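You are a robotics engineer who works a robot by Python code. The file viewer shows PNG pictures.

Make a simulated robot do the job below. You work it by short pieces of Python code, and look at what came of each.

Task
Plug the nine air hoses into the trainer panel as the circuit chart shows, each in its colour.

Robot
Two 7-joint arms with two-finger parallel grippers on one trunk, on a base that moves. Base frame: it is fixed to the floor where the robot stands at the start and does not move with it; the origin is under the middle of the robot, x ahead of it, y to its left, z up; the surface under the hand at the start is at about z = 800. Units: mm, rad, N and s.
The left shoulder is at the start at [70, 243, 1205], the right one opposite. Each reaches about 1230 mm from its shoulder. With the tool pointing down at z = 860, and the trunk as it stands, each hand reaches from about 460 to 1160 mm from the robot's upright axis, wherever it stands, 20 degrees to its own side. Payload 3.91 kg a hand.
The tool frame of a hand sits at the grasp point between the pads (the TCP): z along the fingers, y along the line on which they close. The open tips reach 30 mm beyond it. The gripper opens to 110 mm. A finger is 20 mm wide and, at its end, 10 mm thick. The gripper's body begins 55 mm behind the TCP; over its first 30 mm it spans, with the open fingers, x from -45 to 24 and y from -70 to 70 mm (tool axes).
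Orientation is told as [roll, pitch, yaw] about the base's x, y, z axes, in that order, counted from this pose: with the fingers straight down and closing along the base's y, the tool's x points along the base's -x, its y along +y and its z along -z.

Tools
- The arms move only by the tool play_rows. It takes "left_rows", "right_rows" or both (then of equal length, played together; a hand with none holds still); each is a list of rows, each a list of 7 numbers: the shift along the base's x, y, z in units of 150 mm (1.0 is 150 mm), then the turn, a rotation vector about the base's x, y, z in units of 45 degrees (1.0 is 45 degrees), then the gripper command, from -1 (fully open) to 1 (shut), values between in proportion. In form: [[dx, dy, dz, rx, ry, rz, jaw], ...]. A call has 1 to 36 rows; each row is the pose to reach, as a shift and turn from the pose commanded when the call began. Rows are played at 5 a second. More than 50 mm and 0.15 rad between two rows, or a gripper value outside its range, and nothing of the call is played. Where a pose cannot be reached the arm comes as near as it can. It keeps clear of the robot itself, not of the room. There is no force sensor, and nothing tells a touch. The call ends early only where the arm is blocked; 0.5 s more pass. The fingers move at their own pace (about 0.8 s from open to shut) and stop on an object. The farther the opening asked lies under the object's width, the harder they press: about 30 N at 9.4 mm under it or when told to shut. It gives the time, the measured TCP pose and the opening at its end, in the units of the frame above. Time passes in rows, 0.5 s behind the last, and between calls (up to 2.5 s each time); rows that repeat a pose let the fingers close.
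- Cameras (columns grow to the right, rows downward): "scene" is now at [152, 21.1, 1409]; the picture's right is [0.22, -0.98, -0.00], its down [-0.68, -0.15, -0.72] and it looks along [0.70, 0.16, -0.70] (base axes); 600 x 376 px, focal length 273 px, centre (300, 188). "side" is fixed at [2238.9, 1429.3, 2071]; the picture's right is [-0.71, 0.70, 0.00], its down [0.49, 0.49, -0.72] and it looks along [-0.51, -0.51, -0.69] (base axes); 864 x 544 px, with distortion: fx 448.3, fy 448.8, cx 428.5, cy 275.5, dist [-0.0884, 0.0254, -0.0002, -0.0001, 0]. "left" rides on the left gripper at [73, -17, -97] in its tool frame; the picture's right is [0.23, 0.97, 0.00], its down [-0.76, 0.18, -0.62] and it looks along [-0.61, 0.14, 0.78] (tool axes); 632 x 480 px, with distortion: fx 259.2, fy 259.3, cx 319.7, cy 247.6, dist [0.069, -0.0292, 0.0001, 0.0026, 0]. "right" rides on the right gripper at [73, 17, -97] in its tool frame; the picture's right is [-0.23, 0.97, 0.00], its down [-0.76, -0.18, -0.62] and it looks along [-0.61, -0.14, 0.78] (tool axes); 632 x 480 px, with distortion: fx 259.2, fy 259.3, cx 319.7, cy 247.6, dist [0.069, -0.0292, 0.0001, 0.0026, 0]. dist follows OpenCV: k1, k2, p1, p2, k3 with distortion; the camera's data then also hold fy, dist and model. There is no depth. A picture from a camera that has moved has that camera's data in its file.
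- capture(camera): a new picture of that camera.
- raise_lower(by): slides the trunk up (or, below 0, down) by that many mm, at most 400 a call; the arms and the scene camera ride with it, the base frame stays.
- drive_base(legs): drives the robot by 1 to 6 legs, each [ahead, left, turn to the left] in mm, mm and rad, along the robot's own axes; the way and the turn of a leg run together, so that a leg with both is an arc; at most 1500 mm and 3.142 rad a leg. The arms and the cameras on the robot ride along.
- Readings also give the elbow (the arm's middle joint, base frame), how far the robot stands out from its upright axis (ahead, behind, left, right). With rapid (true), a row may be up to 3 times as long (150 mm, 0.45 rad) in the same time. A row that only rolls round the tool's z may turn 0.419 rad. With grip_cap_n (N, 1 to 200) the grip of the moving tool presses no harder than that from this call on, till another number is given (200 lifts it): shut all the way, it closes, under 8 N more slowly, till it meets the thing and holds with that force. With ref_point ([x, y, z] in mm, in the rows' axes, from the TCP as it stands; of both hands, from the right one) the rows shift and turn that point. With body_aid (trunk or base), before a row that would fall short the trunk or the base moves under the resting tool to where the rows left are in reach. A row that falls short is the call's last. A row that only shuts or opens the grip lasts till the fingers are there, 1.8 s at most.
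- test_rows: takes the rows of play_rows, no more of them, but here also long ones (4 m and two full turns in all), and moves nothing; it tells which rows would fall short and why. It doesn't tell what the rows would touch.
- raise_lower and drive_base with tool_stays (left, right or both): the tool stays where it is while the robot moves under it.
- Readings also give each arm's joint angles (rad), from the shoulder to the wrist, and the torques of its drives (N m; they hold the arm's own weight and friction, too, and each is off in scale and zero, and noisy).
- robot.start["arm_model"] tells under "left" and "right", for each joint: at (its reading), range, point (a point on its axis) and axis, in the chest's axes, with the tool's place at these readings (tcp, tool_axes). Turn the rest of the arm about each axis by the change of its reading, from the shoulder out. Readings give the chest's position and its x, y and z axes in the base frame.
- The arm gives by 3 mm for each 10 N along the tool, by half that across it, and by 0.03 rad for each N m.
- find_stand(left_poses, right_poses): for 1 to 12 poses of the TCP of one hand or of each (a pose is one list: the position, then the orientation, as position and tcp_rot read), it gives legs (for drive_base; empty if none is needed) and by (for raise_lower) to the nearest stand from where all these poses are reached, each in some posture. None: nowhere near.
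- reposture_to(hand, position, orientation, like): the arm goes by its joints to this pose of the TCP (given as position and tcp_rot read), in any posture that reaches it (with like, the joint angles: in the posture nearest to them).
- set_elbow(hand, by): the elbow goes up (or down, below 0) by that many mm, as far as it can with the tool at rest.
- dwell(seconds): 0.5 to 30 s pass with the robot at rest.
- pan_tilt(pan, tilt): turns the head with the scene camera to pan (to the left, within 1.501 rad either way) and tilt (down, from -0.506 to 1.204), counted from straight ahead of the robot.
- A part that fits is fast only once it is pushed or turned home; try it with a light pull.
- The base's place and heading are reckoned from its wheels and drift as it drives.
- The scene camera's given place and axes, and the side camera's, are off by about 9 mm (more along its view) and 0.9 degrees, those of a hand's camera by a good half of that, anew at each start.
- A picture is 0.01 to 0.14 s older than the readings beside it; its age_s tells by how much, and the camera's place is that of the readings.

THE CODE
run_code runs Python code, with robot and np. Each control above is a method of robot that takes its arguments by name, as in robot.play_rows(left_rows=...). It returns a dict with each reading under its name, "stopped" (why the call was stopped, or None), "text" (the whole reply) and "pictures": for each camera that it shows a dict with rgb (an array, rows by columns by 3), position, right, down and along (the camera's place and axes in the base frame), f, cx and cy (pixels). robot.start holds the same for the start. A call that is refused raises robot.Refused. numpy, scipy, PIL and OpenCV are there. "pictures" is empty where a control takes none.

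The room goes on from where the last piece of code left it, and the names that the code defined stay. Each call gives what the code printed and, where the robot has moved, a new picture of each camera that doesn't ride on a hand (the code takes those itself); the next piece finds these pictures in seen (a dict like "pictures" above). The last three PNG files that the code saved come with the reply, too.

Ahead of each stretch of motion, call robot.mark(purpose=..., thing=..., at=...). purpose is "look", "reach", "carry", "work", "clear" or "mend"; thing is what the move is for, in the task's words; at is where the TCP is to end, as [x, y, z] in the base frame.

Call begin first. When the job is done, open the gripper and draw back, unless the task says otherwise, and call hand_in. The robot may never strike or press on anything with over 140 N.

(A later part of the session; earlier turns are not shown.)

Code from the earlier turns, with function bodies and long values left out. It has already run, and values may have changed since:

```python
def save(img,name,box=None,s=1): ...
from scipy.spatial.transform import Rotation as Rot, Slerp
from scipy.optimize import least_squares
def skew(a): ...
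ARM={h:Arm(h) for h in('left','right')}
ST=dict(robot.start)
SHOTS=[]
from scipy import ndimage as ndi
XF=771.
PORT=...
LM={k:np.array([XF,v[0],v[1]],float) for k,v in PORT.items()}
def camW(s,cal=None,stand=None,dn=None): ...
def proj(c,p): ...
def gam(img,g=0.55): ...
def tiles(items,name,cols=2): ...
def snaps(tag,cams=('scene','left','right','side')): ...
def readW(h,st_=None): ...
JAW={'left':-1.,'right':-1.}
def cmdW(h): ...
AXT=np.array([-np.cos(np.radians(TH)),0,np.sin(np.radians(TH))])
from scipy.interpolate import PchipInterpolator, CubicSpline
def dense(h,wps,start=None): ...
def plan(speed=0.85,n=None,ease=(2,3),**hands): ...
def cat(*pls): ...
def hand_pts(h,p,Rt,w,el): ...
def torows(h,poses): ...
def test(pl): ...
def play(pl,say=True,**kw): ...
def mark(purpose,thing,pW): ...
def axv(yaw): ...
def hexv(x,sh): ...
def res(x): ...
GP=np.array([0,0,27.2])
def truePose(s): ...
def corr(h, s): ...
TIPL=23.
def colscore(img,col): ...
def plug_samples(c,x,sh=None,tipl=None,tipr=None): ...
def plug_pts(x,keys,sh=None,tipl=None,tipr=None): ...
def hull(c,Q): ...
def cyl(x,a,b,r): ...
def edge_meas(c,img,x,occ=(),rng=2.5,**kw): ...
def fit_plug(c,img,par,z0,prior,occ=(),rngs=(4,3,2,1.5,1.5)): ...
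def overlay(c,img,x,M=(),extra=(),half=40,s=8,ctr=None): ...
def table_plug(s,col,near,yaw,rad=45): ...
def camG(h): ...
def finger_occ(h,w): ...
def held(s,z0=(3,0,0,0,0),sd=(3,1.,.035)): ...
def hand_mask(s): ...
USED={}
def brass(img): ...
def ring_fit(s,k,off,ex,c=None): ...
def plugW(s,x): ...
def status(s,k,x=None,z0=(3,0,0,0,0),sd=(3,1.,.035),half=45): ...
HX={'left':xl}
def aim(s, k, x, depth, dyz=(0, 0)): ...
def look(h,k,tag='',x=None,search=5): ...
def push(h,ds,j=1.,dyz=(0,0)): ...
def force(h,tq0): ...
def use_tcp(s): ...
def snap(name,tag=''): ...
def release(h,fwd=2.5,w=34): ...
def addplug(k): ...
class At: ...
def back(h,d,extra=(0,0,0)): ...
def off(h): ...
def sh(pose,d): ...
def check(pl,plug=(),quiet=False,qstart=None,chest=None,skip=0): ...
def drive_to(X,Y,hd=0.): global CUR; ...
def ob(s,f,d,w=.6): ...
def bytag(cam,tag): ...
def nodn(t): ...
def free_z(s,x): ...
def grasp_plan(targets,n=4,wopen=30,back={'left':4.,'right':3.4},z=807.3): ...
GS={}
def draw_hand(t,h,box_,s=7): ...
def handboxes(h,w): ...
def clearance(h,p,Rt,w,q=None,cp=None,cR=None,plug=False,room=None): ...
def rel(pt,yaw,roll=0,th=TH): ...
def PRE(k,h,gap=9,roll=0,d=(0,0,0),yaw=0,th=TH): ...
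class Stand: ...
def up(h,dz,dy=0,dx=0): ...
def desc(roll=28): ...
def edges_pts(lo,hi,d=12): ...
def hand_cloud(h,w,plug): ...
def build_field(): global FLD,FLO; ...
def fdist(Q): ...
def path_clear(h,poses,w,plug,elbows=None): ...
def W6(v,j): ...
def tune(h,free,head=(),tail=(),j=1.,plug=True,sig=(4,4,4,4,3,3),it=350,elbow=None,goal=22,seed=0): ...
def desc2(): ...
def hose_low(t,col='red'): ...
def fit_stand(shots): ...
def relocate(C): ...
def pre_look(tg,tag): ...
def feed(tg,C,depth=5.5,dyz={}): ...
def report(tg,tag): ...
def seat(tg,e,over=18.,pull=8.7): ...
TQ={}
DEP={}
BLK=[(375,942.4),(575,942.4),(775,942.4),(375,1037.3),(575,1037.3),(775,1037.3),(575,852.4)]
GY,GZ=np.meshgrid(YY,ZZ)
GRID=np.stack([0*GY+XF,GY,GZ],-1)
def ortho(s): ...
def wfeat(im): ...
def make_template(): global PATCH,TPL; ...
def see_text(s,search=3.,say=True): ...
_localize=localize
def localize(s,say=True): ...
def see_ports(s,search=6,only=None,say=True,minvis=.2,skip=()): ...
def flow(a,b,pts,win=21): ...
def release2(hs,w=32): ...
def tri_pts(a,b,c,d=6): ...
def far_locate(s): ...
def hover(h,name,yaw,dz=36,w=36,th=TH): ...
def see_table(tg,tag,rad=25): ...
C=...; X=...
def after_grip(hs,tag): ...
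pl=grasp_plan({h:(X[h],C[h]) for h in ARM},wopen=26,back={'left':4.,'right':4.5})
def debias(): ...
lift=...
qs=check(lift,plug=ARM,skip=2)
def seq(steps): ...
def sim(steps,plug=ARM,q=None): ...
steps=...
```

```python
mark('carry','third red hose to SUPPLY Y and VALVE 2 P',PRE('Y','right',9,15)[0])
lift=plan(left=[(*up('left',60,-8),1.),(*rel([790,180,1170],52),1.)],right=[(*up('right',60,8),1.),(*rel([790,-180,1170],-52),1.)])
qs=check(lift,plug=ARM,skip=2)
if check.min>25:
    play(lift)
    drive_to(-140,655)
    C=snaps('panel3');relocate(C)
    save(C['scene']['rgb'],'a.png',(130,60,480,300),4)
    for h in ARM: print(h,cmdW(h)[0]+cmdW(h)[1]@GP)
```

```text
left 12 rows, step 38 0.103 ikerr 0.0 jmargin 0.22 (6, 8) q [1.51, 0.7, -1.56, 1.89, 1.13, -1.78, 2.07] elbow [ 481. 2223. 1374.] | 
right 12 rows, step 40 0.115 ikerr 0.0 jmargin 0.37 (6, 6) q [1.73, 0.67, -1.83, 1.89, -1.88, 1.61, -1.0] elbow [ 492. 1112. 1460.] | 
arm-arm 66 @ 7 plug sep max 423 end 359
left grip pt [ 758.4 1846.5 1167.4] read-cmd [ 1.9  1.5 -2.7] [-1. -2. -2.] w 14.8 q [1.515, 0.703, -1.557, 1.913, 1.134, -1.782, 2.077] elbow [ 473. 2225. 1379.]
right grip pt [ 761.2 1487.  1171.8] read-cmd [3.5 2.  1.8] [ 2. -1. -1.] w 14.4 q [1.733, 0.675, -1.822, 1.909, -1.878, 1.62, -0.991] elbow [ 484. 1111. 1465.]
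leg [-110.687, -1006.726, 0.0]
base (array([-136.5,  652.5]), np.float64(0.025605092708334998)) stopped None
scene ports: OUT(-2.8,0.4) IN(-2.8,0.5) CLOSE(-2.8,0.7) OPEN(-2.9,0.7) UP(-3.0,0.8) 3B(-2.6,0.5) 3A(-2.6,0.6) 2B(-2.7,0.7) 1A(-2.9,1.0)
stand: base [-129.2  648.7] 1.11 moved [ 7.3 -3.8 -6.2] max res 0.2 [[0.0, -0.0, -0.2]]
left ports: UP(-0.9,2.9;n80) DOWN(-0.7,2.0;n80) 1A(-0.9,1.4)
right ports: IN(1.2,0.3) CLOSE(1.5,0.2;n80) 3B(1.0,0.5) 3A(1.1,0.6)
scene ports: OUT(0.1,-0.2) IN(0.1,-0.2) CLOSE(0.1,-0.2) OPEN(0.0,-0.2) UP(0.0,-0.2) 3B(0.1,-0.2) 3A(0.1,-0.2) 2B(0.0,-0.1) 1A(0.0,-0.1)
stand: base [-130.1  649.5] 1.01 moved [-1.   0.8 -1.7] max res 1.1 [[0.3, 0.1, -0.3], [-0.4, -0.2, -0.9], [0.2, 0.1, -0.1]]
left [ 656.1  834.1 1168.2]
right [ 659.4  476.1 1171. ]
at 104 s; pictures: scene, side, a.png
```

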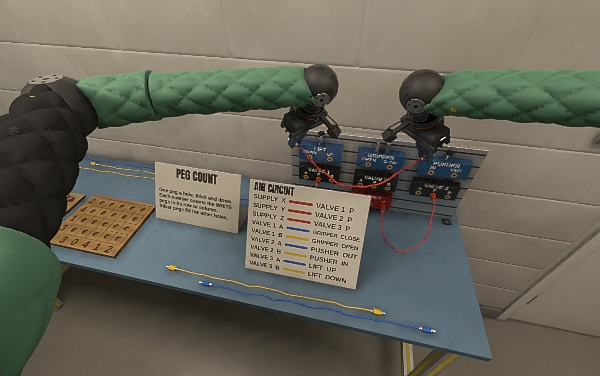

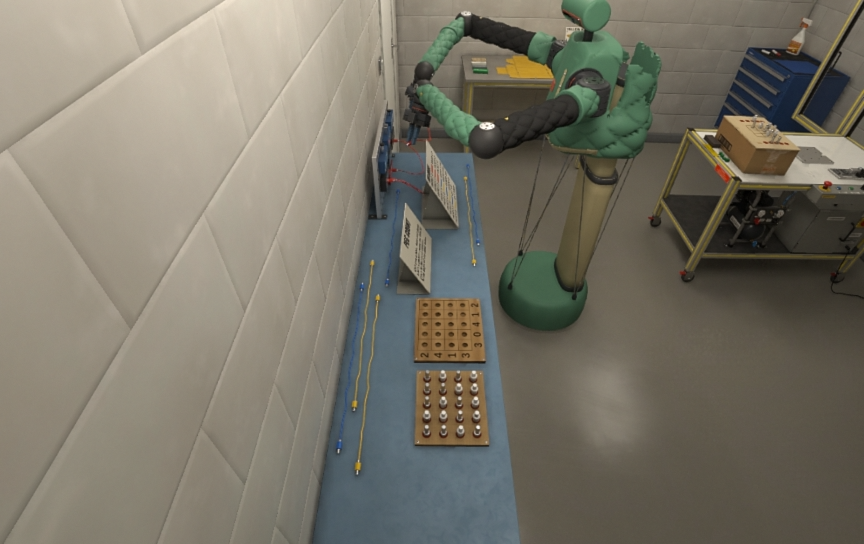

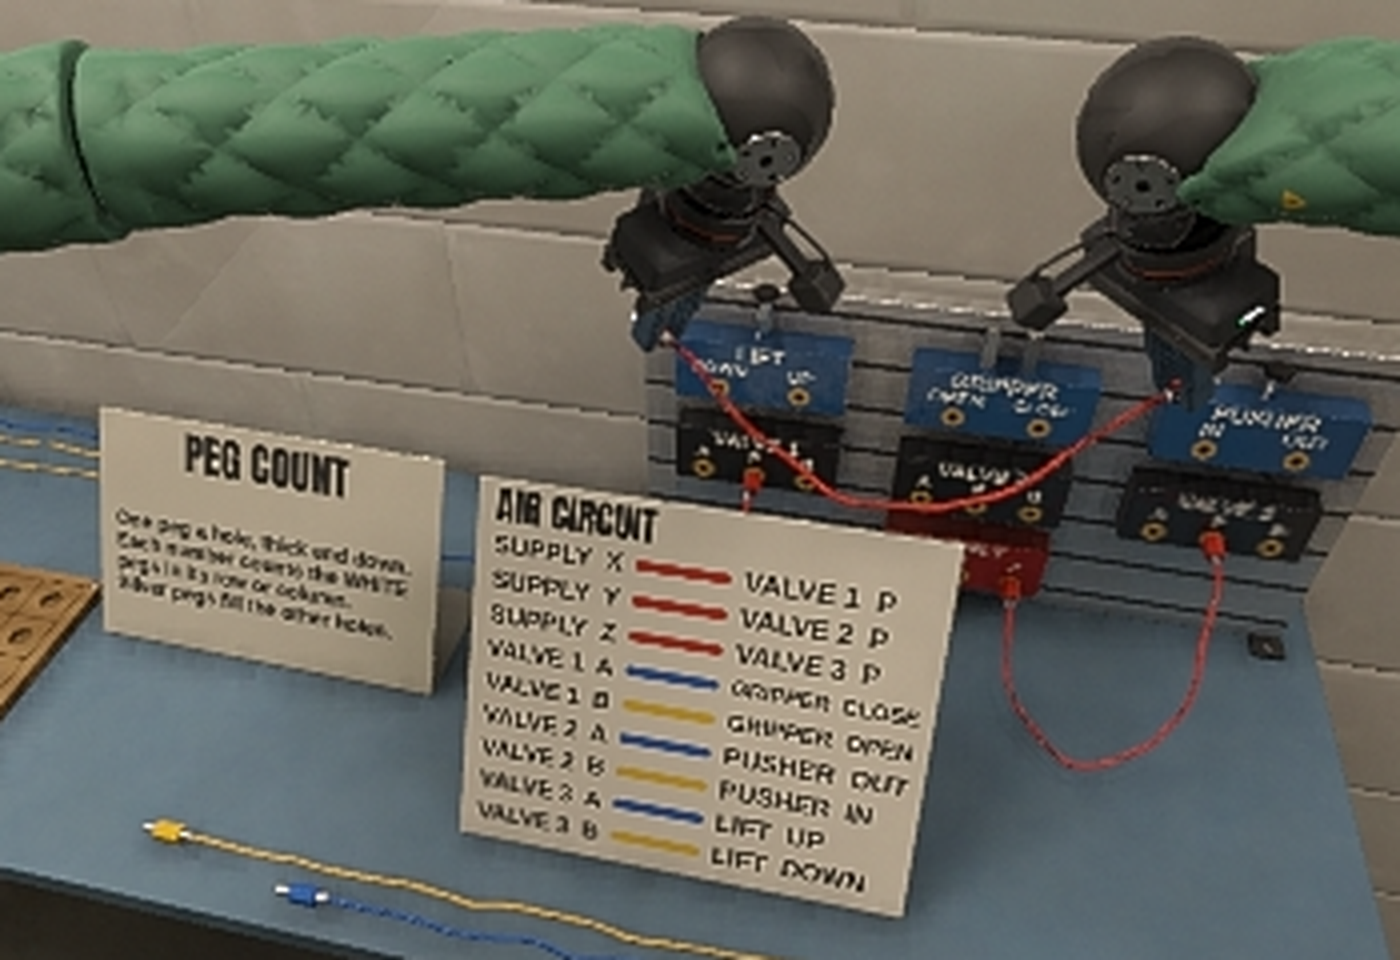

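```python
def psync(speed=0.8,ease=(2,3),n=None,**hands):
    dat={};costs=[]
    for h,wps in hands.items():
        p0,R_=cmdW(h);ps=[p0+R_@GP]+[np.array(w[0],float)+w[1]@GP for w in wps];Rs=[R_]+[w[1] for w in wps];js=[JAW[h]]
        for w in wps: js.append(w[2] if len(w)>2 else js[-1])
        ref=Rot.from_matrix(Rs).mean();rvs=(Rot.from_matrix(Rs)*ref.inv()).as_rotvec();dat[h]=(np.c_[ps,rvs,js],ref)
        costs.append([max(np.linalg.norm(ps[i+1]-ps[i])/48,np.linalg.norm(rvs[i+1]-rvs[i])/.14,1e-2) for i in range(len(wps))])
    u=np.r_[0,np.cumsum(np.max(costs,0)**.7)];uu=np.linspace(0,u[-1],800);F={h:PchipInterpolator(u,d[0]) for h,d in dat.items()};ds=[]
    for h,f in F.items():
        Y=f(uu);Rr=Rot.from_rotvec(Y[:,3:6]);ds.append(np.maximum(np.linalg.norm(np.diff(Y[:,:3],axis=0),axis=1)/46,(Rr[1:]*Rr[:-1].inv()).magnitude()/.14))
    s=np.r_[0,np.cumsum(np.max(ds,0)+1e-7)]
    if n is None: n=max(2,int(np.ceil(s[-1]/speed+sum(ease)/2)))
    v=np.minimum(1,np.minimum((np.arange(n)+1)/(ease[0]+1),(n-np.arange(n))/(ease[1]+1)));ui=np.interp(np.cumsum(v)/v.sum()*s[-1],s,uu);out={}
    for h,f in F.items():
        Y=f(ui);Rm=(Rot.from_rotvec(Y[:,3:6])*dat[h][1]).as_matrix();out[h]=[(Y[i,:3]-Rm[i]@GP,Rm[i],float(Y[i,6])) for i in range(n)]
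    return out
def gps(pl,step=2):
    for i in range(0,len(next(iter(pl.values()))),step): print(i,[(pl[h][i][0]+pl[h][i][1]@GP).round().astype(int).tolist() for h in pl])
pl=psync(left=[W6([708,805,1135,52,0,25],1),W6([713,785,1070,48,0,25],1),W6([714,745,1050,42,0,25],1),W6([715,725,1045,38,0,25],1)],
 right=[W6([708,440,1110,-52,0,25],1),W6([713,440,1000,-46,5,25],1),W6([720,560,895,-10,15,25],1),(*PRE('Y','right',9,15),1.)])
qs=check(pl,plug=ARM);gps(pl)
if check.min>14:
    mark('carry','third red hose to SUPPLY Y',pl['right'][-1][0]);play(pl);tg={'right':'Y'};C=pre_look(tg,'pre Y')
```

```text
left 16 rows, step 27 0.028 ikerr 0.0 jmargin 0.24 (6, 0) q [1.41, 0.49, -1.65, 1.67, 0.99, -1.56, 1.89] elbow [ 426. 1113. 1317.] | panel*:plug=32@15 panel:body=41@6 chart:cam=56@15
right 16 rows, step 35 0.107 ikerr 0.0 jmargin 0.41 (6, 0) q [1.39, 0.54, -2.0, 1.56, -2.2, 0.67, -1.67] elbow [ 416.  156. 1299.] | panel*:plug=9@15 chart:cam=19@11 plugs*:g2=19@15 panel:bulge=38@15
arm-arm 56 @ 12 plug sep max 368 end 242
0 [[665, 830, 1165], [667, 470, 1165]]
2 [[702, 811, 1145], [702, 443, 1128]]
4 [[711, 795, 1102], [711, 440, 1059]]
6 [[713, 782, 1067], [714, 442, 989]]
8 [[713, 769, 1059], [715, 481, 951]]
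10 [[714, 758, 1054], [717, 526, 925]]
12 [[714, 744, 1050], [720, 562, 892]]
14 [[715, 729, 1046], [730, 574, 862]]
left grip pt [ 713.7  724.3 1043.5] read-cmd [-1.2 -0.6 -1.5] [-5.  3.  3.] w 14.8 q [1.407, 0.499, -1.639, 1.707, 0.984, -1.581, 1.906] elbow [ 419. 1122. 1317.]
right grip pt [732.5 572.9 854.1] read-cmd [-0.5 -2.4 -0.8] [ 9.  2. -2.] w 14.4 q [1.393, 0.564, -1.99, 1.597, -2.224, 0.689, -1.649] elbow [ 408.  145. 1302.]
right no ports
right letters: 4 [-1.9  0.9]
right dn [ 0.3  1.2 -0.1] [-0.2  0.   0.9] res px 0.11 tip sd [0.64, 0.19, 0.26]
right Y tip-port [-9.3, -1.04, -0.95] axis yaw,pitch [-0.0, -0.3]
at 109 s; pictures: scene, side, b.png, a.png
```

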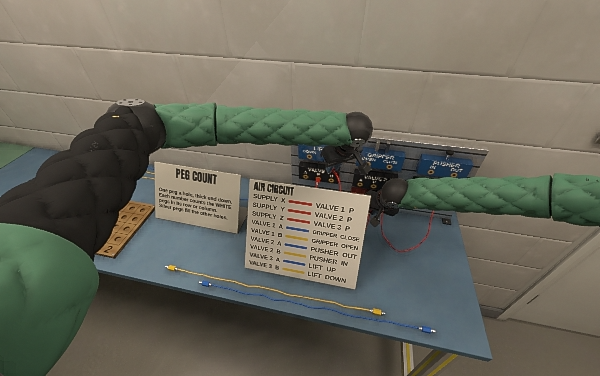

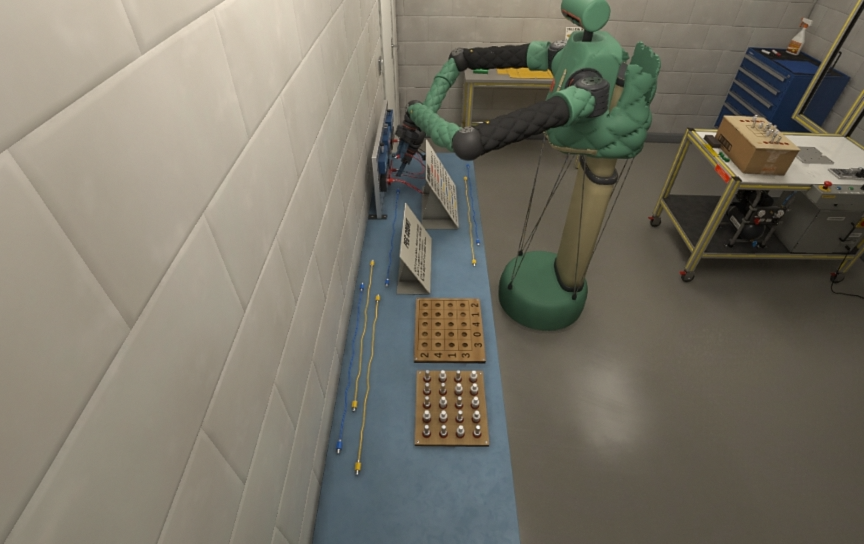

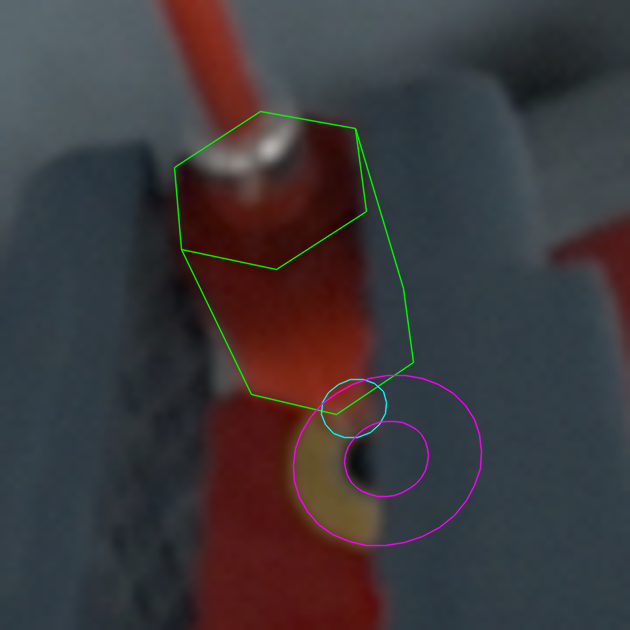

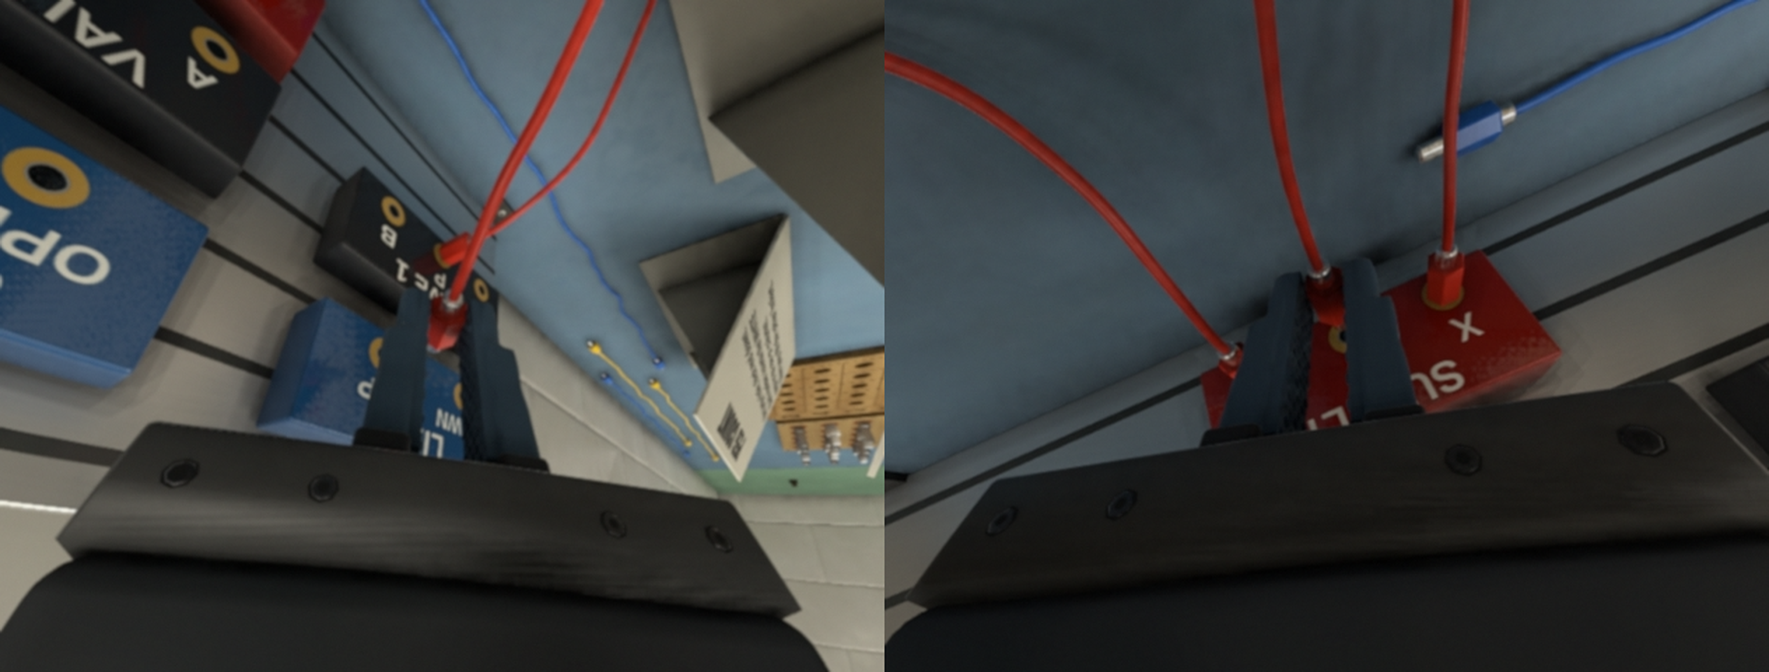

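```python
def arc_meas(s):
    c=camW(s);im=s['rgb'].astype(float);Lm=.4*im[...,0]+.6*im[...,1];Bm=brass(s['rgb']);hm=ndi.binary_erosion(hand_mask(s),iterations=1);t=np.arange(48)*np.pi/24;circ=np.stack([0*t,np.cos(t),np.sin(t)],1);H_,W_=Lm.shape;M=[]
    at=lambda A,p:ndi.map_coordinates(A,[p[...,1],p[...,0]],order=1,mode='nearest');Gb=im[...,1]-im[...,2];GR=im[...,1]/(im[...,0]+1)
    for k in PORT:
        d=LM[k]-c['position']
        if d@c['along']<0.5*np.linalg.norm(d) or d[0]<.3*np.linalg.norm(d) or np.linalg.norm(d)>290 or k in s['obs']: continue
        Q=LM[k]+9.15*circ;p=proj(c,Q);pin=proj(c,LM[k]+7.9*circ);pout=proj(c,LM[k]+11*circ);tg_=np.roll(p,-1,0)-np.roll(p,1,0);n=np.stack([tg_[:,1],-tg_[:,0]],1);n/=np.linalg.norm(n,axis=1)[:,None];n*=np.sign(((pout-p)*n).sum(1))[:,None]
        for i in range(48):
            if not(4<p[i,0]<W_-5 and 4<p[i,1]<H_-5) or at(hm*1.,p[i][None])[0]>.3: continue
            if at(Gb,pin[i][None])[0]<15 or at(GR,pin[i][None])[0]<.62 or at(Gb,pout[i][None])[0]>12: continue
            if k in USED and (circ[i]@d)<0.25*np.linalg.norm(d[1:])*-1 and False: continue
            dd=np.arange(-3,3.01,.25);v=at(Lm,p[i]+dd[:,None]*n[i]);g=-ndi.gaussian_filter1d(v,2.2,order=1,mode='nearest')*4;j=int(np.argmax(g[4:-4]))+4
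            if g[j]<5 or j in(4,len(dd)-5): continue
            M.append((k,Q[i],p[i]+n[i]*(dd[j]+.125*(g[j-1]-g[j+1])/(g[j-1]-2*g[j]+g[j+1]-1e-9)),n[i]))
    return M
def localize(s,say=True):
    s.setdefault('obs',{})
    if s['obs']: _localize(s,False)
    see_text(s,say=False)
    if s['obs']: _localize(s,False)
    ks=list(s['obs']);ob_=np.array([s['obs'][k] for k in ks]).reshape(-1,3);Q=np.array([LM[k] for k in ks]).reshape(-1,3);sg=np.array([1.3]*3+[.003]*3)
    for it in range(2):
        M=arc_meas(s);A=np.array([m[1] for m in M]).reshape(-1,3);q=np.array([m[2] for m in M]).reshape(-1,2);n=np.array([m[3] for m in M]).reshape(-1,2)
        def res(d):
            c=camW(s,dn=d*sg);return np.r_[((proj(c,Q)-ob_[:,:2])/ob_[:,2:]).ravel(),((proj(c,A)-q)*n).sum(1)/.7,d]
        o=least_squares(res,s.get('dn',np.zeros(6))/sg,loss='soft_l1',f_scale=1.2);s['dn']=o.x*sg
    cov=np.linalg.inv(o.jac.T@o.jac)*np.outer(sg,sg);c=camW(s);tp=truePose(s);lever=tp[0]+tp[1]@(GP+25*AXT)-c['position'];J=np.c_[np.eye(3),-skew(lever)]
    from collections import Counter
    if say: print(s['cam'],'letters',sum(k.startswith('T_') for k in ks),'arcs',dict(Counter(m[0] for m in M)),'dn',s['dn'][:3],'rms',np.sqrt(np.mean(o.fun**2)).round(2),'tip sd',np.sqrt(np.diag(J@cov@J.T)).round(2).tolist())
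RO=9.15
localize(C['right']);x,o=status(C['right'],'Y',HX['right']);save(o,'b.png')
see_ports(C['left'],5);localize(C['left']);make_template()
```

```text
right letters 4 arcs {'Y': 12} dn [ 0.5  1.2 -0.2] rms 0.25 tip sd [0.53, 0.12, 0.23]
right Y tip-port [-9.1, -0.95, -1.01] axis yaw,pitch [-0.0, -0.3]
left ports: OPEN(-0.6,1.0;n74) 2A(0.1,-0.0;n80) 1B(0.1,-0.0;n80)
left letters 6 arcs {'UP': 6, 'DOWN': 12, '1P': 21} dn [-0.3 -0.2 -1. ] rms 0.44 tip sd [0.15, 0.11, 0.12]
at 109 s; pictures: b.png
```

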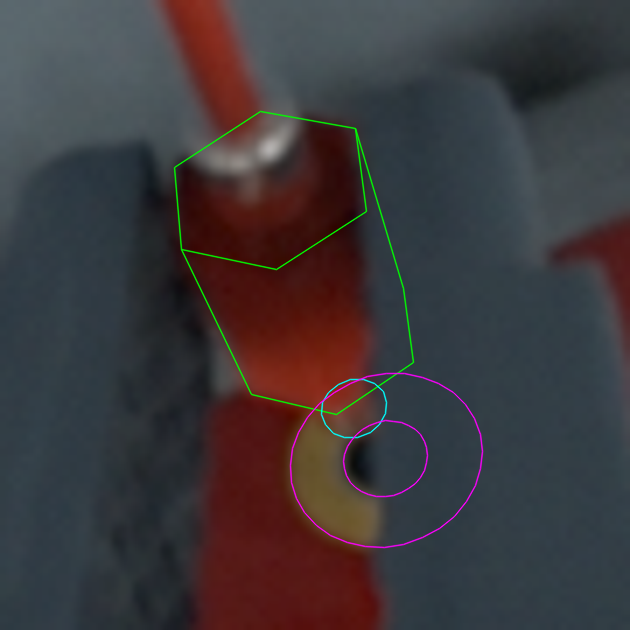

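```python
def press(tg,over=20.5):
    pl={}
    for h in tg:
        p,Rt=cmdW(h);d=DEP[h];pl[h]=[(p+[v-d,0,0],Rt,1.) for v in(max(9.5,d+2),14,17.5,over-1,over)];DEP[h]=over
    play(pl,say=False);return report(tg,'home')
def pull(tg,eh,stretch=3.9):
    pl={}
    for h in tg:
        p,Rt=cmdW(h);d=DEP[h];to=np.clip(eh[h][0],11.3,13.3)-stretch;pl[h]=[(p+[v-d,0,0],Rt,1.) for v in(d-5,to+2.5,to+.8,to)];DEP[h]=round(to,2)
    play(pl,say=False);e=report(tg,'pulled')
    for h in tg: print('  ==>',h,tg[h],'home',round(eh[h][0],2),'after pull',round(e[h][0],2),'stretch',round(e[h][0]-DEP[h],2))
    return e
def plug_in(tg,C,thing):
    h=next(iter(tg));mark('work',thing,aim(C[h],tg[h],HX[h],12)[0])
    e=feed(tg,C)
    if min(v[0] for v in e.values())<2.3: print('TIP NOT IN');return e
    eh=press(tg)
    if min(v[0] for v in eh.values())<10.5: print('NOT HOME');return eh
    return pull(tg,eh)
e=plug_in(tg,C,'red hose into SUPPLY Y')
```

```text
right no ports
right letters 4 arcs {'Y': 11, 'X': 8} dn [-0.5  1.4 -0.7] rms 0.3 tip sd [0.47, 0.12, 0.21]
right Y tip-port [2.97, -0.21, 0.34] axis yaw,pitch [0.3, -0.2]
   commanded depth 5.5 F [ 5.1 -0.1 -2.3] w 14.4
right no ports
right letters 4 arcs {'X': 6} dn [0.1 0.2 0.6] rms 0.19 tip sd [0.52, 0.19, 0.27]
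right Y tip-port [12.32, -0.12, 0.04] axis yaw,pitch [0.3, -0.8]
   commanded depth 20.5 F [21.5 -1.  -2.7] w 14.4
right no ports
right letters 5 arcs {'X': 11} dn [0.8 0.7 0.6] rms 0.36 tip sd [0.42, 0.14, 0.22]
right Y tip-port [11.11, -0.08, -0.04] axis yaw,pitch [0.0, 0.3]
   commanded depth 8.42 F [-8.9 -3.3  2.2] w 14.4
  ==> right Y home 12.32 after pull 11.11 stretch 2.69
at 112 s; pictures: scene, side, b.png
```

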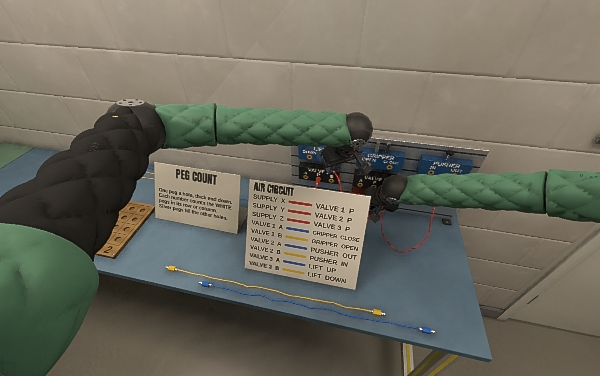

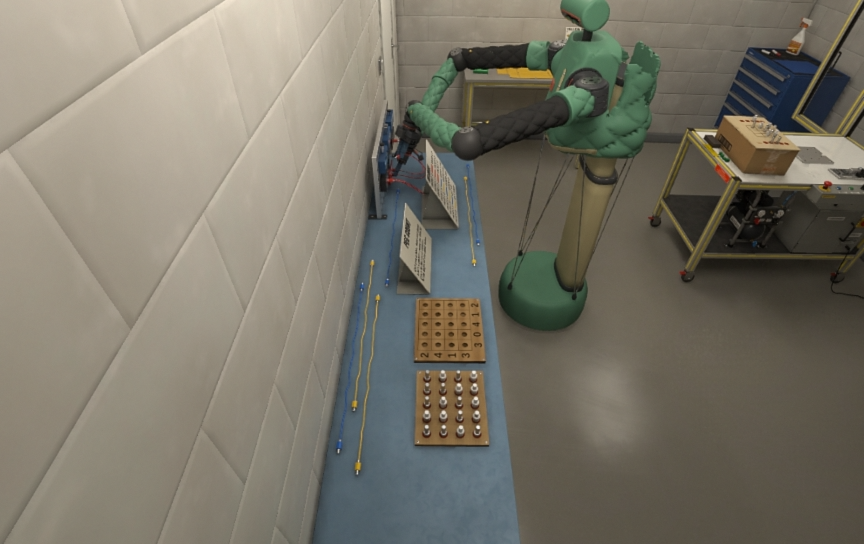

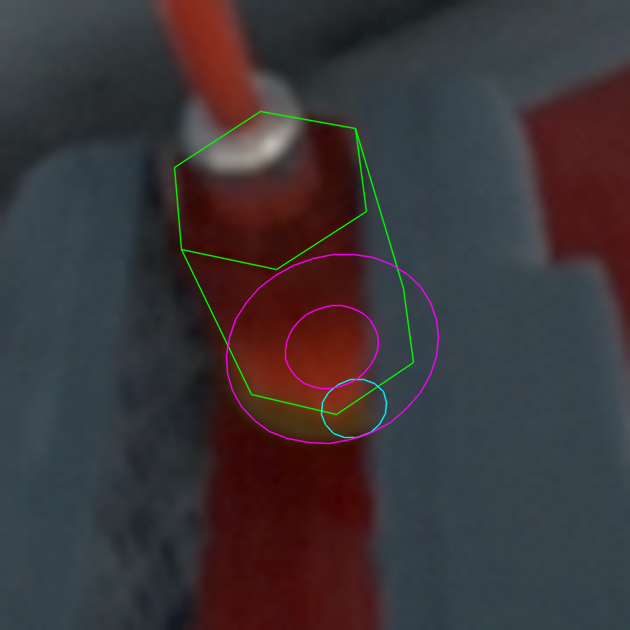

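```python
def slip(a,b,k,say=True):
    # dense alignment of block faces between two pictures of one hand; gives the tip's shift in W
    h=a['cam'];ca=camW(a);FZ=np.zeros(GY.shape,bool)
    for y,z in BLK: FZ|=(abs(GY-y)<72)&(GZ>z-12.5)&(GZ<z+46)
    m=np.zeros(GY.shape,bool);m[::2,::2]=True;Q=GRID[FZ&m&(abs(GY-LM[k][1])<190)&(abs(GZ-LM[k][2])<120)];uv=proj(ca,Q);d=Q-ca['position']
    ok=(uv.min(1)>8)&(uv[:,0]<623)&(uv[:,1]<471)&(d@ca['along']>.55*np.linalg.norm(d,axis=1));Q=Q[ok];uv=uv[ok]
    hm=ndi.binary_dilation(hand_mask(a),iterations=1);ok=~hm[uv[:,1].round().astype(int),uv[:,0].round().astype(int)];Q=Q[ok];uv=uv[ok]
    def ft(t):
        g=t['rgb'][...,1].astype(float);return ndi.gaussian_filter(g,.8)-ndi.gaussian_filter(g,3)
    A,B=ft(a),ft(b);at=lambda I,p:ndi.map_coordinates(I,[p[:,1],p[:,0]],order=1,mode='nearest');gm=np.hypot(*np.gradient(A))
    red=ndi.binary_dilation((colscore(a['rgb'],'yel')>1.2)|(colscore(a['rgb'],'blu')>1.35),iterations=3);ok=(at(gm,uv)>2.5)&(at(red*1.,uv)<.5);Q=Q[ok];uv=uv[ok];va=at(A,uv)
    sg=np.array([1.3]*3+[.003]*3)
    o=least_squares(lambda z:np.r_[(at(B,proj(camW(b,dn=z[:6]*sg),Q))*z[6]-va)/12,z[:6]*.7],np.r_[b['dn']/sg,1],loss='cauchy',f_scale=.4,diff_step=None)
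    bb=dict(b);bb['dn']=o.x[:6]*sg;(c1,a1),(c2,a2)=plugW(a,HX[h]),plugW(bb,HX[h]);dd=c2+a2*TIPL-c1-a1*TIPL
    if say: print('slip',k,dd.round(2).tolist(),'n',len(Q),'rms',(np.sqrt(np.mean(o.fun[:-6]**2))*12).round(1),'of',va.std().round(1))
    return dd
slip(bytag('right','home Y'),bytag('right','pulled Y'),'Y')
slip(bytag('right','home 3P'),bytag('right','pull 3P'),'3P')
slip(bytag('left','in Z 18'),bytag('left','pull Z'),'Z')
px=[t for t in SHOTS if t['tag']=='pulled X'];slip(px[0],px[1],'X');slip(bytag('right','home X'),px[2],'X');slip(bytag('right','home X'),px[0],'X')
tiles([(gam(bytag('right',t)['rgb'],.5),(285,170,440,300),4.5) for t in('home Y','pulled Y')],'a.png')
```

```text
slip Y [-1.16, -0.01, 0.1] n 1590 rms 1.9 of 15.0
slip 3P [-0.24, -0.04, 0.19] n 3024 rms 1.1 of 13.4
slip Z [-0.09, -0.07, 0.14] n 6055 rms 1.4 of 17.6
slip X [-1.68, -0.07, 0.06] n 952 rms 2.2 of 6.6
slip X [0.03, -0.07, 0.1] n 985 rms 2.4 of 7.0
slip X [0.05, -0.14, 0.35] n 985 rms 2.3 of 7.0
at 112 s; pictures: a.png
```

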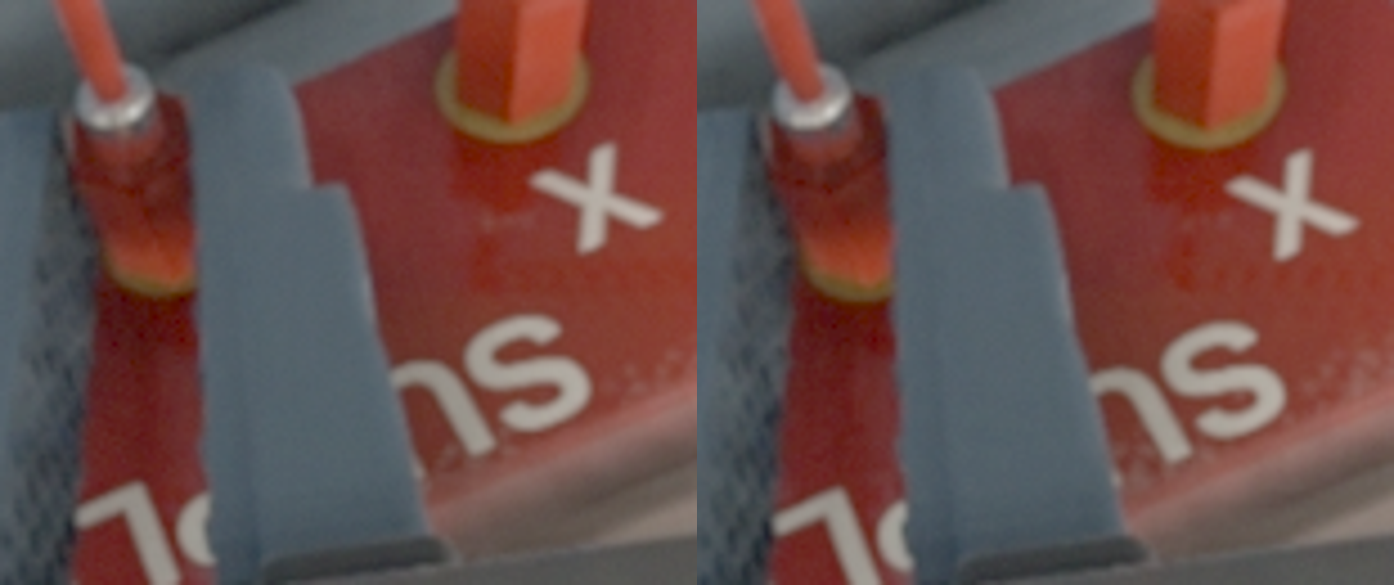

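```python
mark('work','red hose into SUPPLY Y, pressed home again',cmdW('right')[0]+[4,0,0])
eh=press(tg,20.5);sh1=SHOTS[-1];slip(bytag('right','pulled Y'),sh1,'Y')
first=[t for t in SHOTS if t['tag']=='home Y'][0];slip(first,sh1,'Y')
play(push('right',[-5,-9,-10.8,-11.55]),say=False);DEP['right']=8.95;e=report(tg,'pulled');slip(sh1,SHOTS[-1],'Y')
```

```text
right no ports
right letters 4 arcs {'X': 9} dn [ 0.5  0.1 -0.5] rms 0.19 tip sd [0.52, 0.18, 0.28]
right Y tip-port [12.26, -0.03, 0.16] axis yaw,pitch [0.4, -0.7]
   commanded depth 20.5 F [19.5  0.1 -5. ] w 14.4
slip Y [1.22, 0.09, -0.16] n 1726 rms 2.1 of 15.2
slip Y [0.05, 0.08, -0.06] n 1590 rms 0.8 of 15.0
right no ports
right letters 5 arcs {'X': 9} dn [-0.5  1.4 -0.2] rms 0.3 tip sd [0.42, 0.13, 0.21]
right Y tip-port [11.36, 0.05, 0.1] axis yaw,pitch [0.1, 0.4]
   commanded depth 8.95 F [-8.4 -3.1  1.4] w 14.4
slip Y [-1.1, 0.0, 0.05] n 1584 rms 1.7 of 15.2
at 114 s; pictures: scene, side, b.png
```

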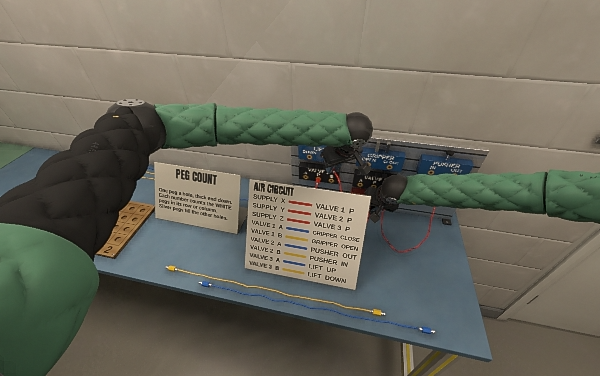

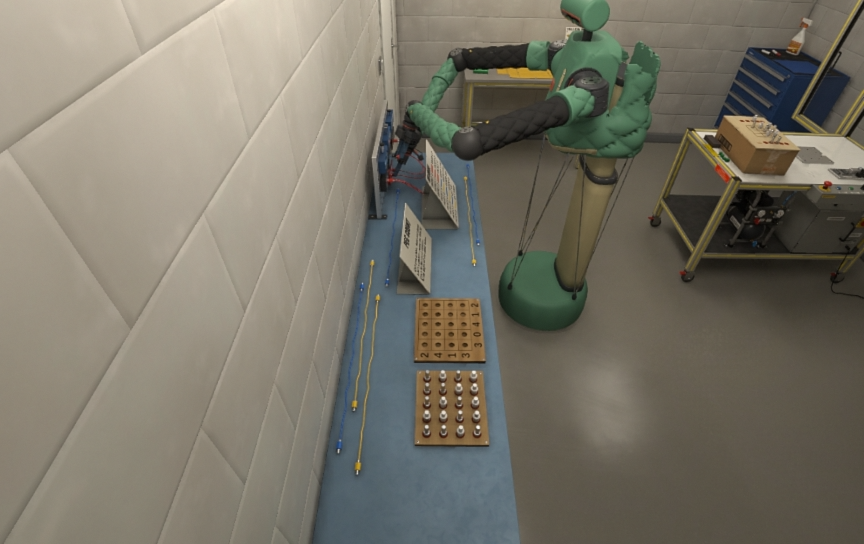

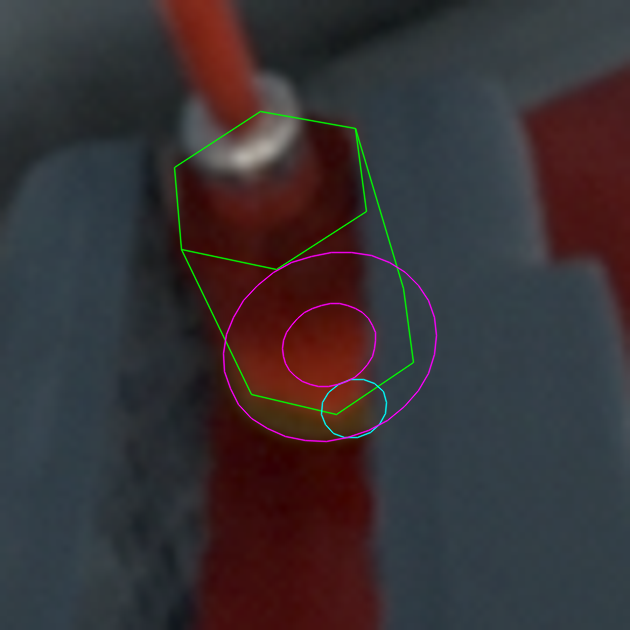

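```python
b4=SHOTS[-1]
play(push('right',[-.8,-1.6]),say=False);DEP['right']=7.35;e=report(tg,'pulled');slip(b4,SHOTS[-1],'Y');print(ST['right_joint torques'],b4['st']['right_joint torques'],TQ['right'])
```

```text
right no ports
right letters 5 arcs {'Y': 5, 'X': 4} dn [-0.4  1.2  0.2] rms 0.24 tip sd [0.45, 0.13, 0.2]
right Y tip-port [9.22, 0.03, 0.08] axis yaw,pitch [0.1, 0.4]
   commanded depth 7.35 F [-8.9 -3.3  2.2] w 14.4
slip Y [-2.22, -0.03, 0.01] n 1669 rms 2.0 of 14.5
[46.54, 4.32, 11.15, 7.28, 0.87, 0.36, -0.41] [45.6, 4.36, 10.94, 7.56, 0.68, 0.38, -0.39] [48.   4.  14.   5.  -0.3 -0.3 -0.3]
at 115 s; pictures: scene, side, b.png
```

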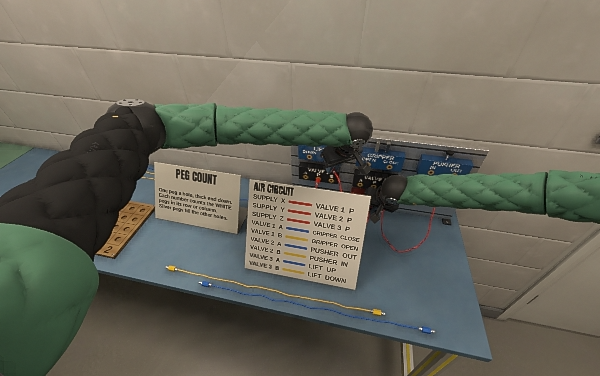

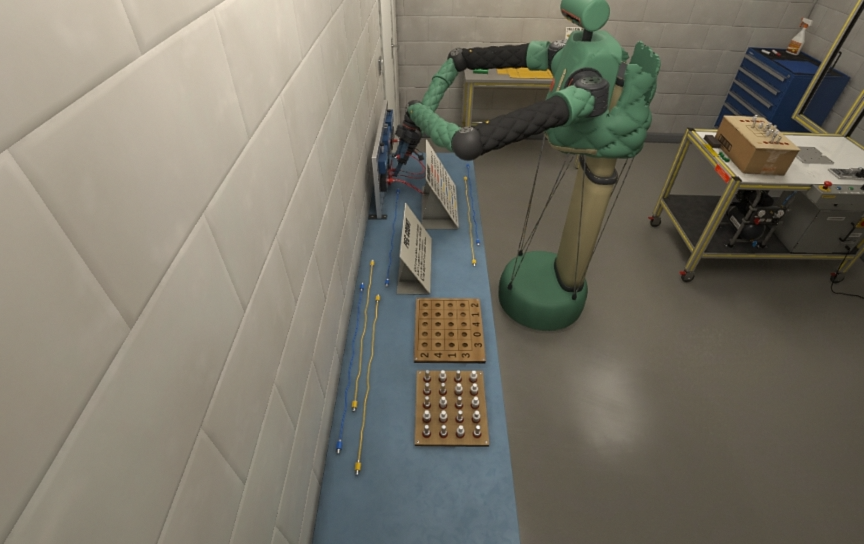

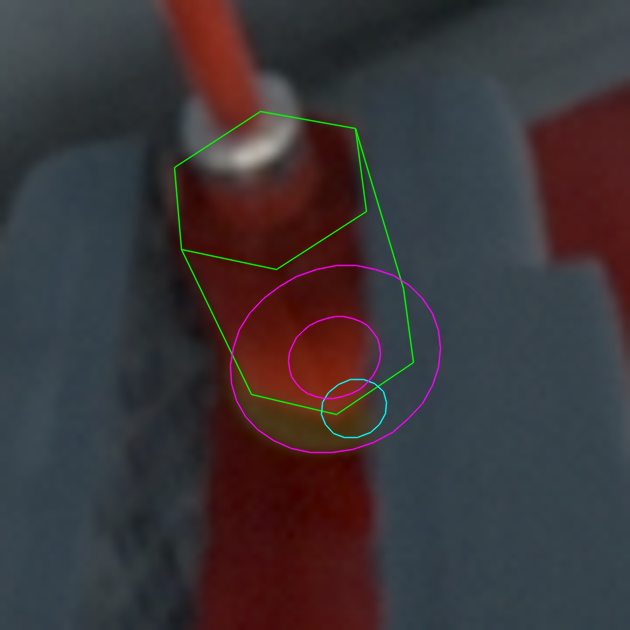

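```python
def seated_fit(s,k,rolls=(0,),half=36):
    c=camW(s);best=None
    for r0 in rolls:
        par=lambda z:np.array([z[0],LM[k][1]+z[2],LM[k][2]+z[3],z[4],z[5],z[1]])
        global TIPL
        keepT=TIPL;TIPL=9.
        try: z,M,rms=fit_plug(c,s['rgb'],par,[XF-11,np.radians(r0),0,0,0,0],lambda z:[(z[1]-np.radians(r0))/.3,z[2]/.15,z[3]/.15,z[4]/.015,z[5]/.015],rngs=(3,2,1.5,1.5))
        finally: pass
        o=overlay(c,s['rgb'],par(z),M,half=half,s=8);TIPL=keepT
        if best is None or rms<best[0]: best=(rms,z,o,len(M))
    rms,z,o,n=best;print(k,'gap to face',round(XF-11-z[0],2),'roll',round(np.degrees(z[1])),'n',n,'rms',round(rms,2));return o
o1=seated_fit(bytag('right','pre Y'),'X',(28,));o2=seated_fit(bytag('right','pre 3P'),'Z',(32,));t=bytag('left','after X 1P');o3=seated_fit(t,'1P',(15,))
save(np.hstack([o1,o2]),'a.png')
t2=bytag('left','pre X 1P');x,o4=table_plug(t2,'blu',LM['blu2R'],-90);save(np.hstack([o3,o4]),'c.png')
tiles([(gam(bytag('left','after X 1P')['rgb'],.6),(205,0,295,50),12),(gam(bytag('right','after X 1P')['rgb'],.6),(335,75,425,125),12)],'d.png',cols=1)
```

```text
X gap to face 0.68 roll 27 n 49 rms 0.28
Z gap to face -0.07 roll 28 n 52 rms 0.46
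1P gap to face -1.35 roll 13 n 37 rms 0.24
left blu plug at [735.7 657.  808. ] yaw -95.0 roll -1 n 48 rms 0.53
Traceback (most recent call last):
  File "code83", line 15, in <module>
    t2=bytag('left','pre X 1P');x,o4=table_plug(t2,'blu',LM['blu2R'],-90);save(np.hstack([o3,o4]),'c.png')
                                                                               ~~~~~~~~~^^^^^^^^^
ValueError: all the input array dimensions except for the concatenation axis must match exactly, but along dimension 0, the array at index 0 has size 576 and the array at index 1 has size 640
at 115 s; pictures: a.png
```

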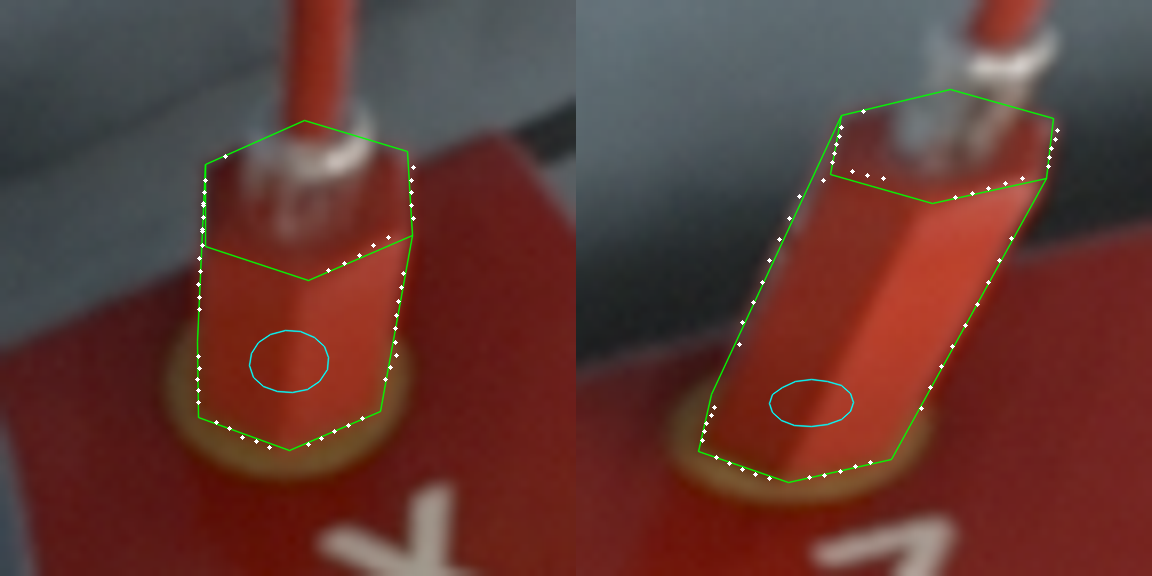

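```python
save(o4,'c.png');save(o3,'b.png')
tiles([(gam(bytag('left','after X 1P')['rgb'],.6),(205,0,295,50),12),(gam(bytag('right','after X 1P')['rgb'],.6),(335,75,425,125),12)],'d.png',cols=1)
_=seated_fit(bytag('right','after X 1P'),'3P',(0,));_=seated_fit(bytag('left','pre Y'),'1P',(15,))
```

```text
3P gap to face -0.91 roll -3 n 38 rms 0.37
1P gap to face -2.22 roll 21 n 43 rms 0.61
at 115 s; pictures: c.png, b.png, d.png
```

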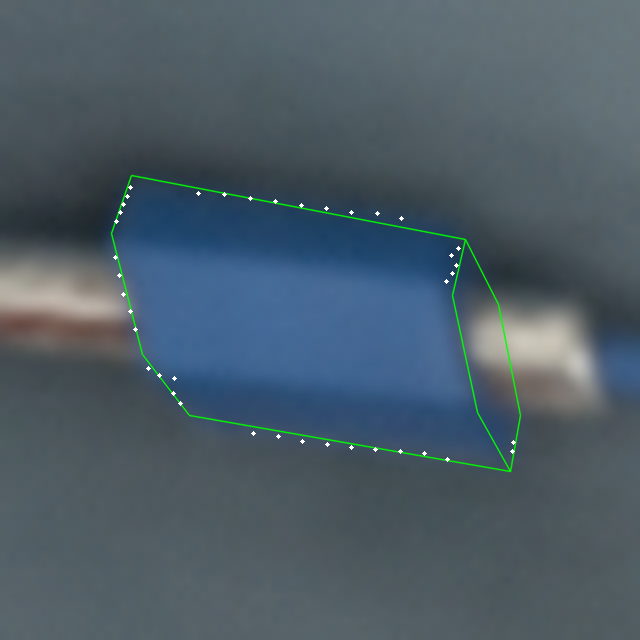

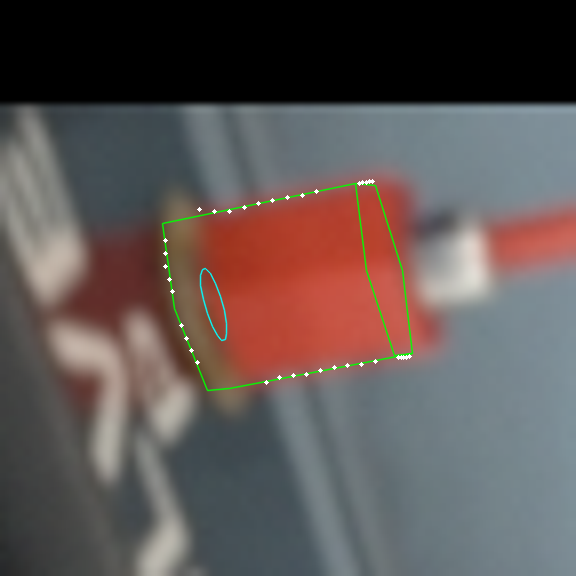

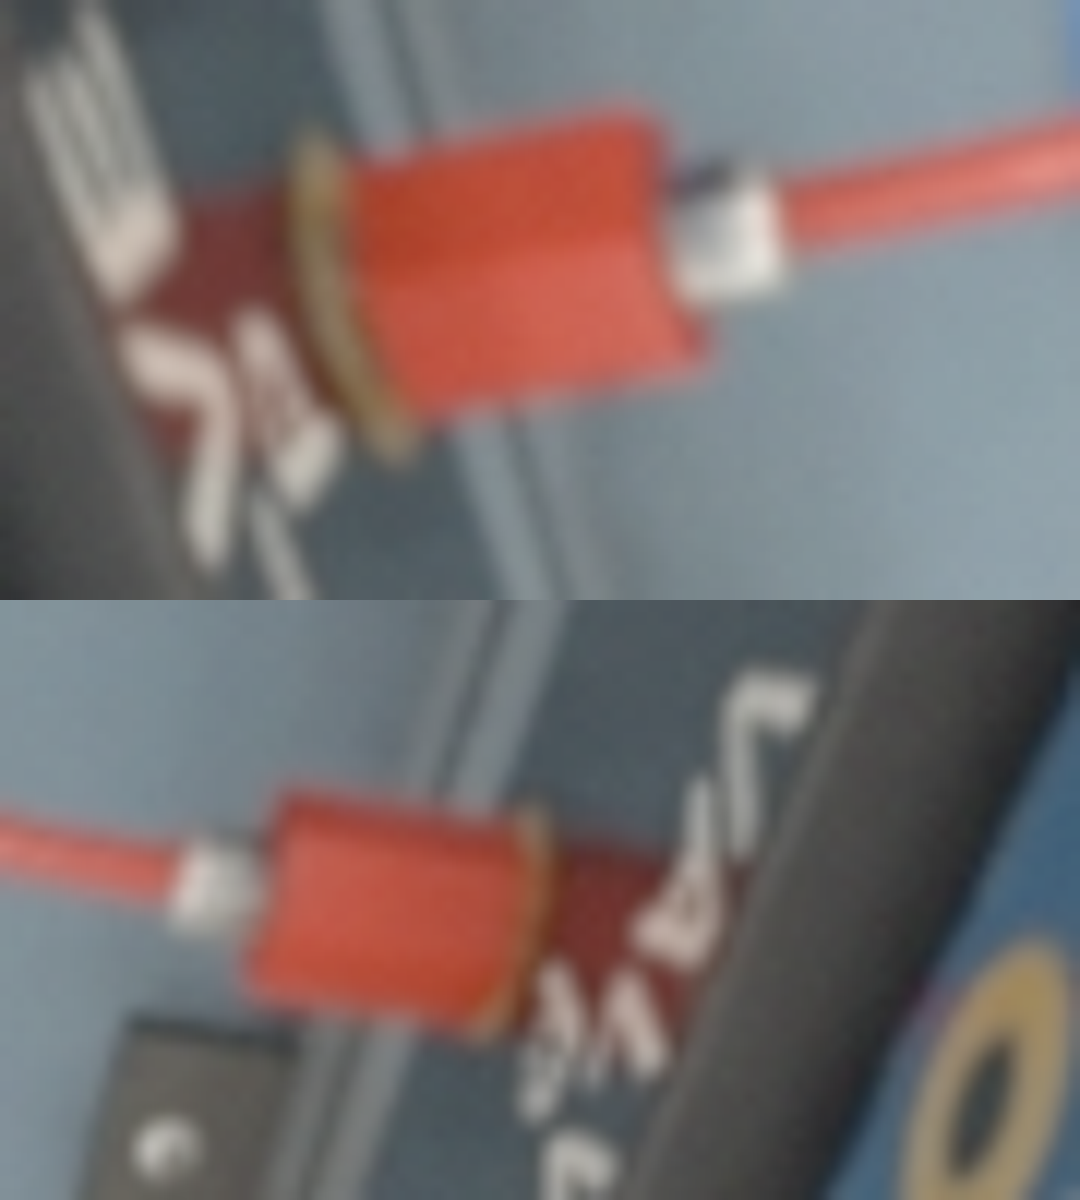

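```python
TIPL=23.
def seated_fit(s,k,r0=0,half=34,g0=(0,2.5,5),say=True):
    c=camW(s);best=None;t=np.arange(32)*np.pi/16;circ=np.stack([0*t,np.cos(t),np.sin(t)],1)
    for g in g0:
        par=lambda z:np.array([z[0],LM[k][1]+z[2],LM[k][2]+z[3],z[4],z[5],z[1]]);z=np.array([XF-11-g,np.radians(r0),0,0,0,0])
        for rng in(2.5,2,1.5):
            M=[m for m in edge_meas(c,s['rgb'],par(z),(),rng) if m[0][0][0] in'lr'];keys=[m[0] for m in M]
            if len(M)<8: break
            q=np.array([m[1] for m in M]);n=np.array([m[2] for m in M]);w=np.array([m[3] for m in M])
            o=least_squares(lambda z:np.r_[((proj(c,plug_pts(par(z),keys))-q)*n).sum(1)*w/.5,(z[1]-np.radians(r0))/.1,z[2]/.12,z[3]/.12,z[4]/.01,z[5]/.01],z,loss='soft_l1');z=o.x
        else:
            nr=sum(m[3] for m,r in zip(M,o.fun) if m[0][0][0]=='r' and abs(r)<1.3)
            if best is None or nr>best[0]: best=(nr,z,M)
    nr,z,M=best
    if say: print(k,s['cam'],s['tag'],'gap',round(XF-11-z[0],2),'roll',round(np.degrees(z[1])),'rear pts',round(nr,1))
    return overlay(c,s['rgb'],par(z),M,extra=[LM[k]+RO*circ],half=half,s=8)
os_=[]
for cam,tag,k,r0 in(('left','after X 1P','1P',15),('left','pre Y','1P',15),('right','after X 1P','3P',0),('right','pre Y','X',28)):
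    t=bytag(cam,tag);localize(t,False);os_.append(seated_fit(t,k,r0))
save(np.vstack([np.hstack(os_[:2]),np.hstack(os_[2:])]),'a.png')
```

```text
1P left after X 1P gap 2.02 roll 14 rear pts 9.0
1P left pre Y gap 0.32 roll 23 rear pts 7.5
3P right after X 1P gap 0.03 roll -2 rear pts 7.0
X right pre Y gap 1.39 roll 27 rear pts 10.8
at 115 s; pictures: a.png
```

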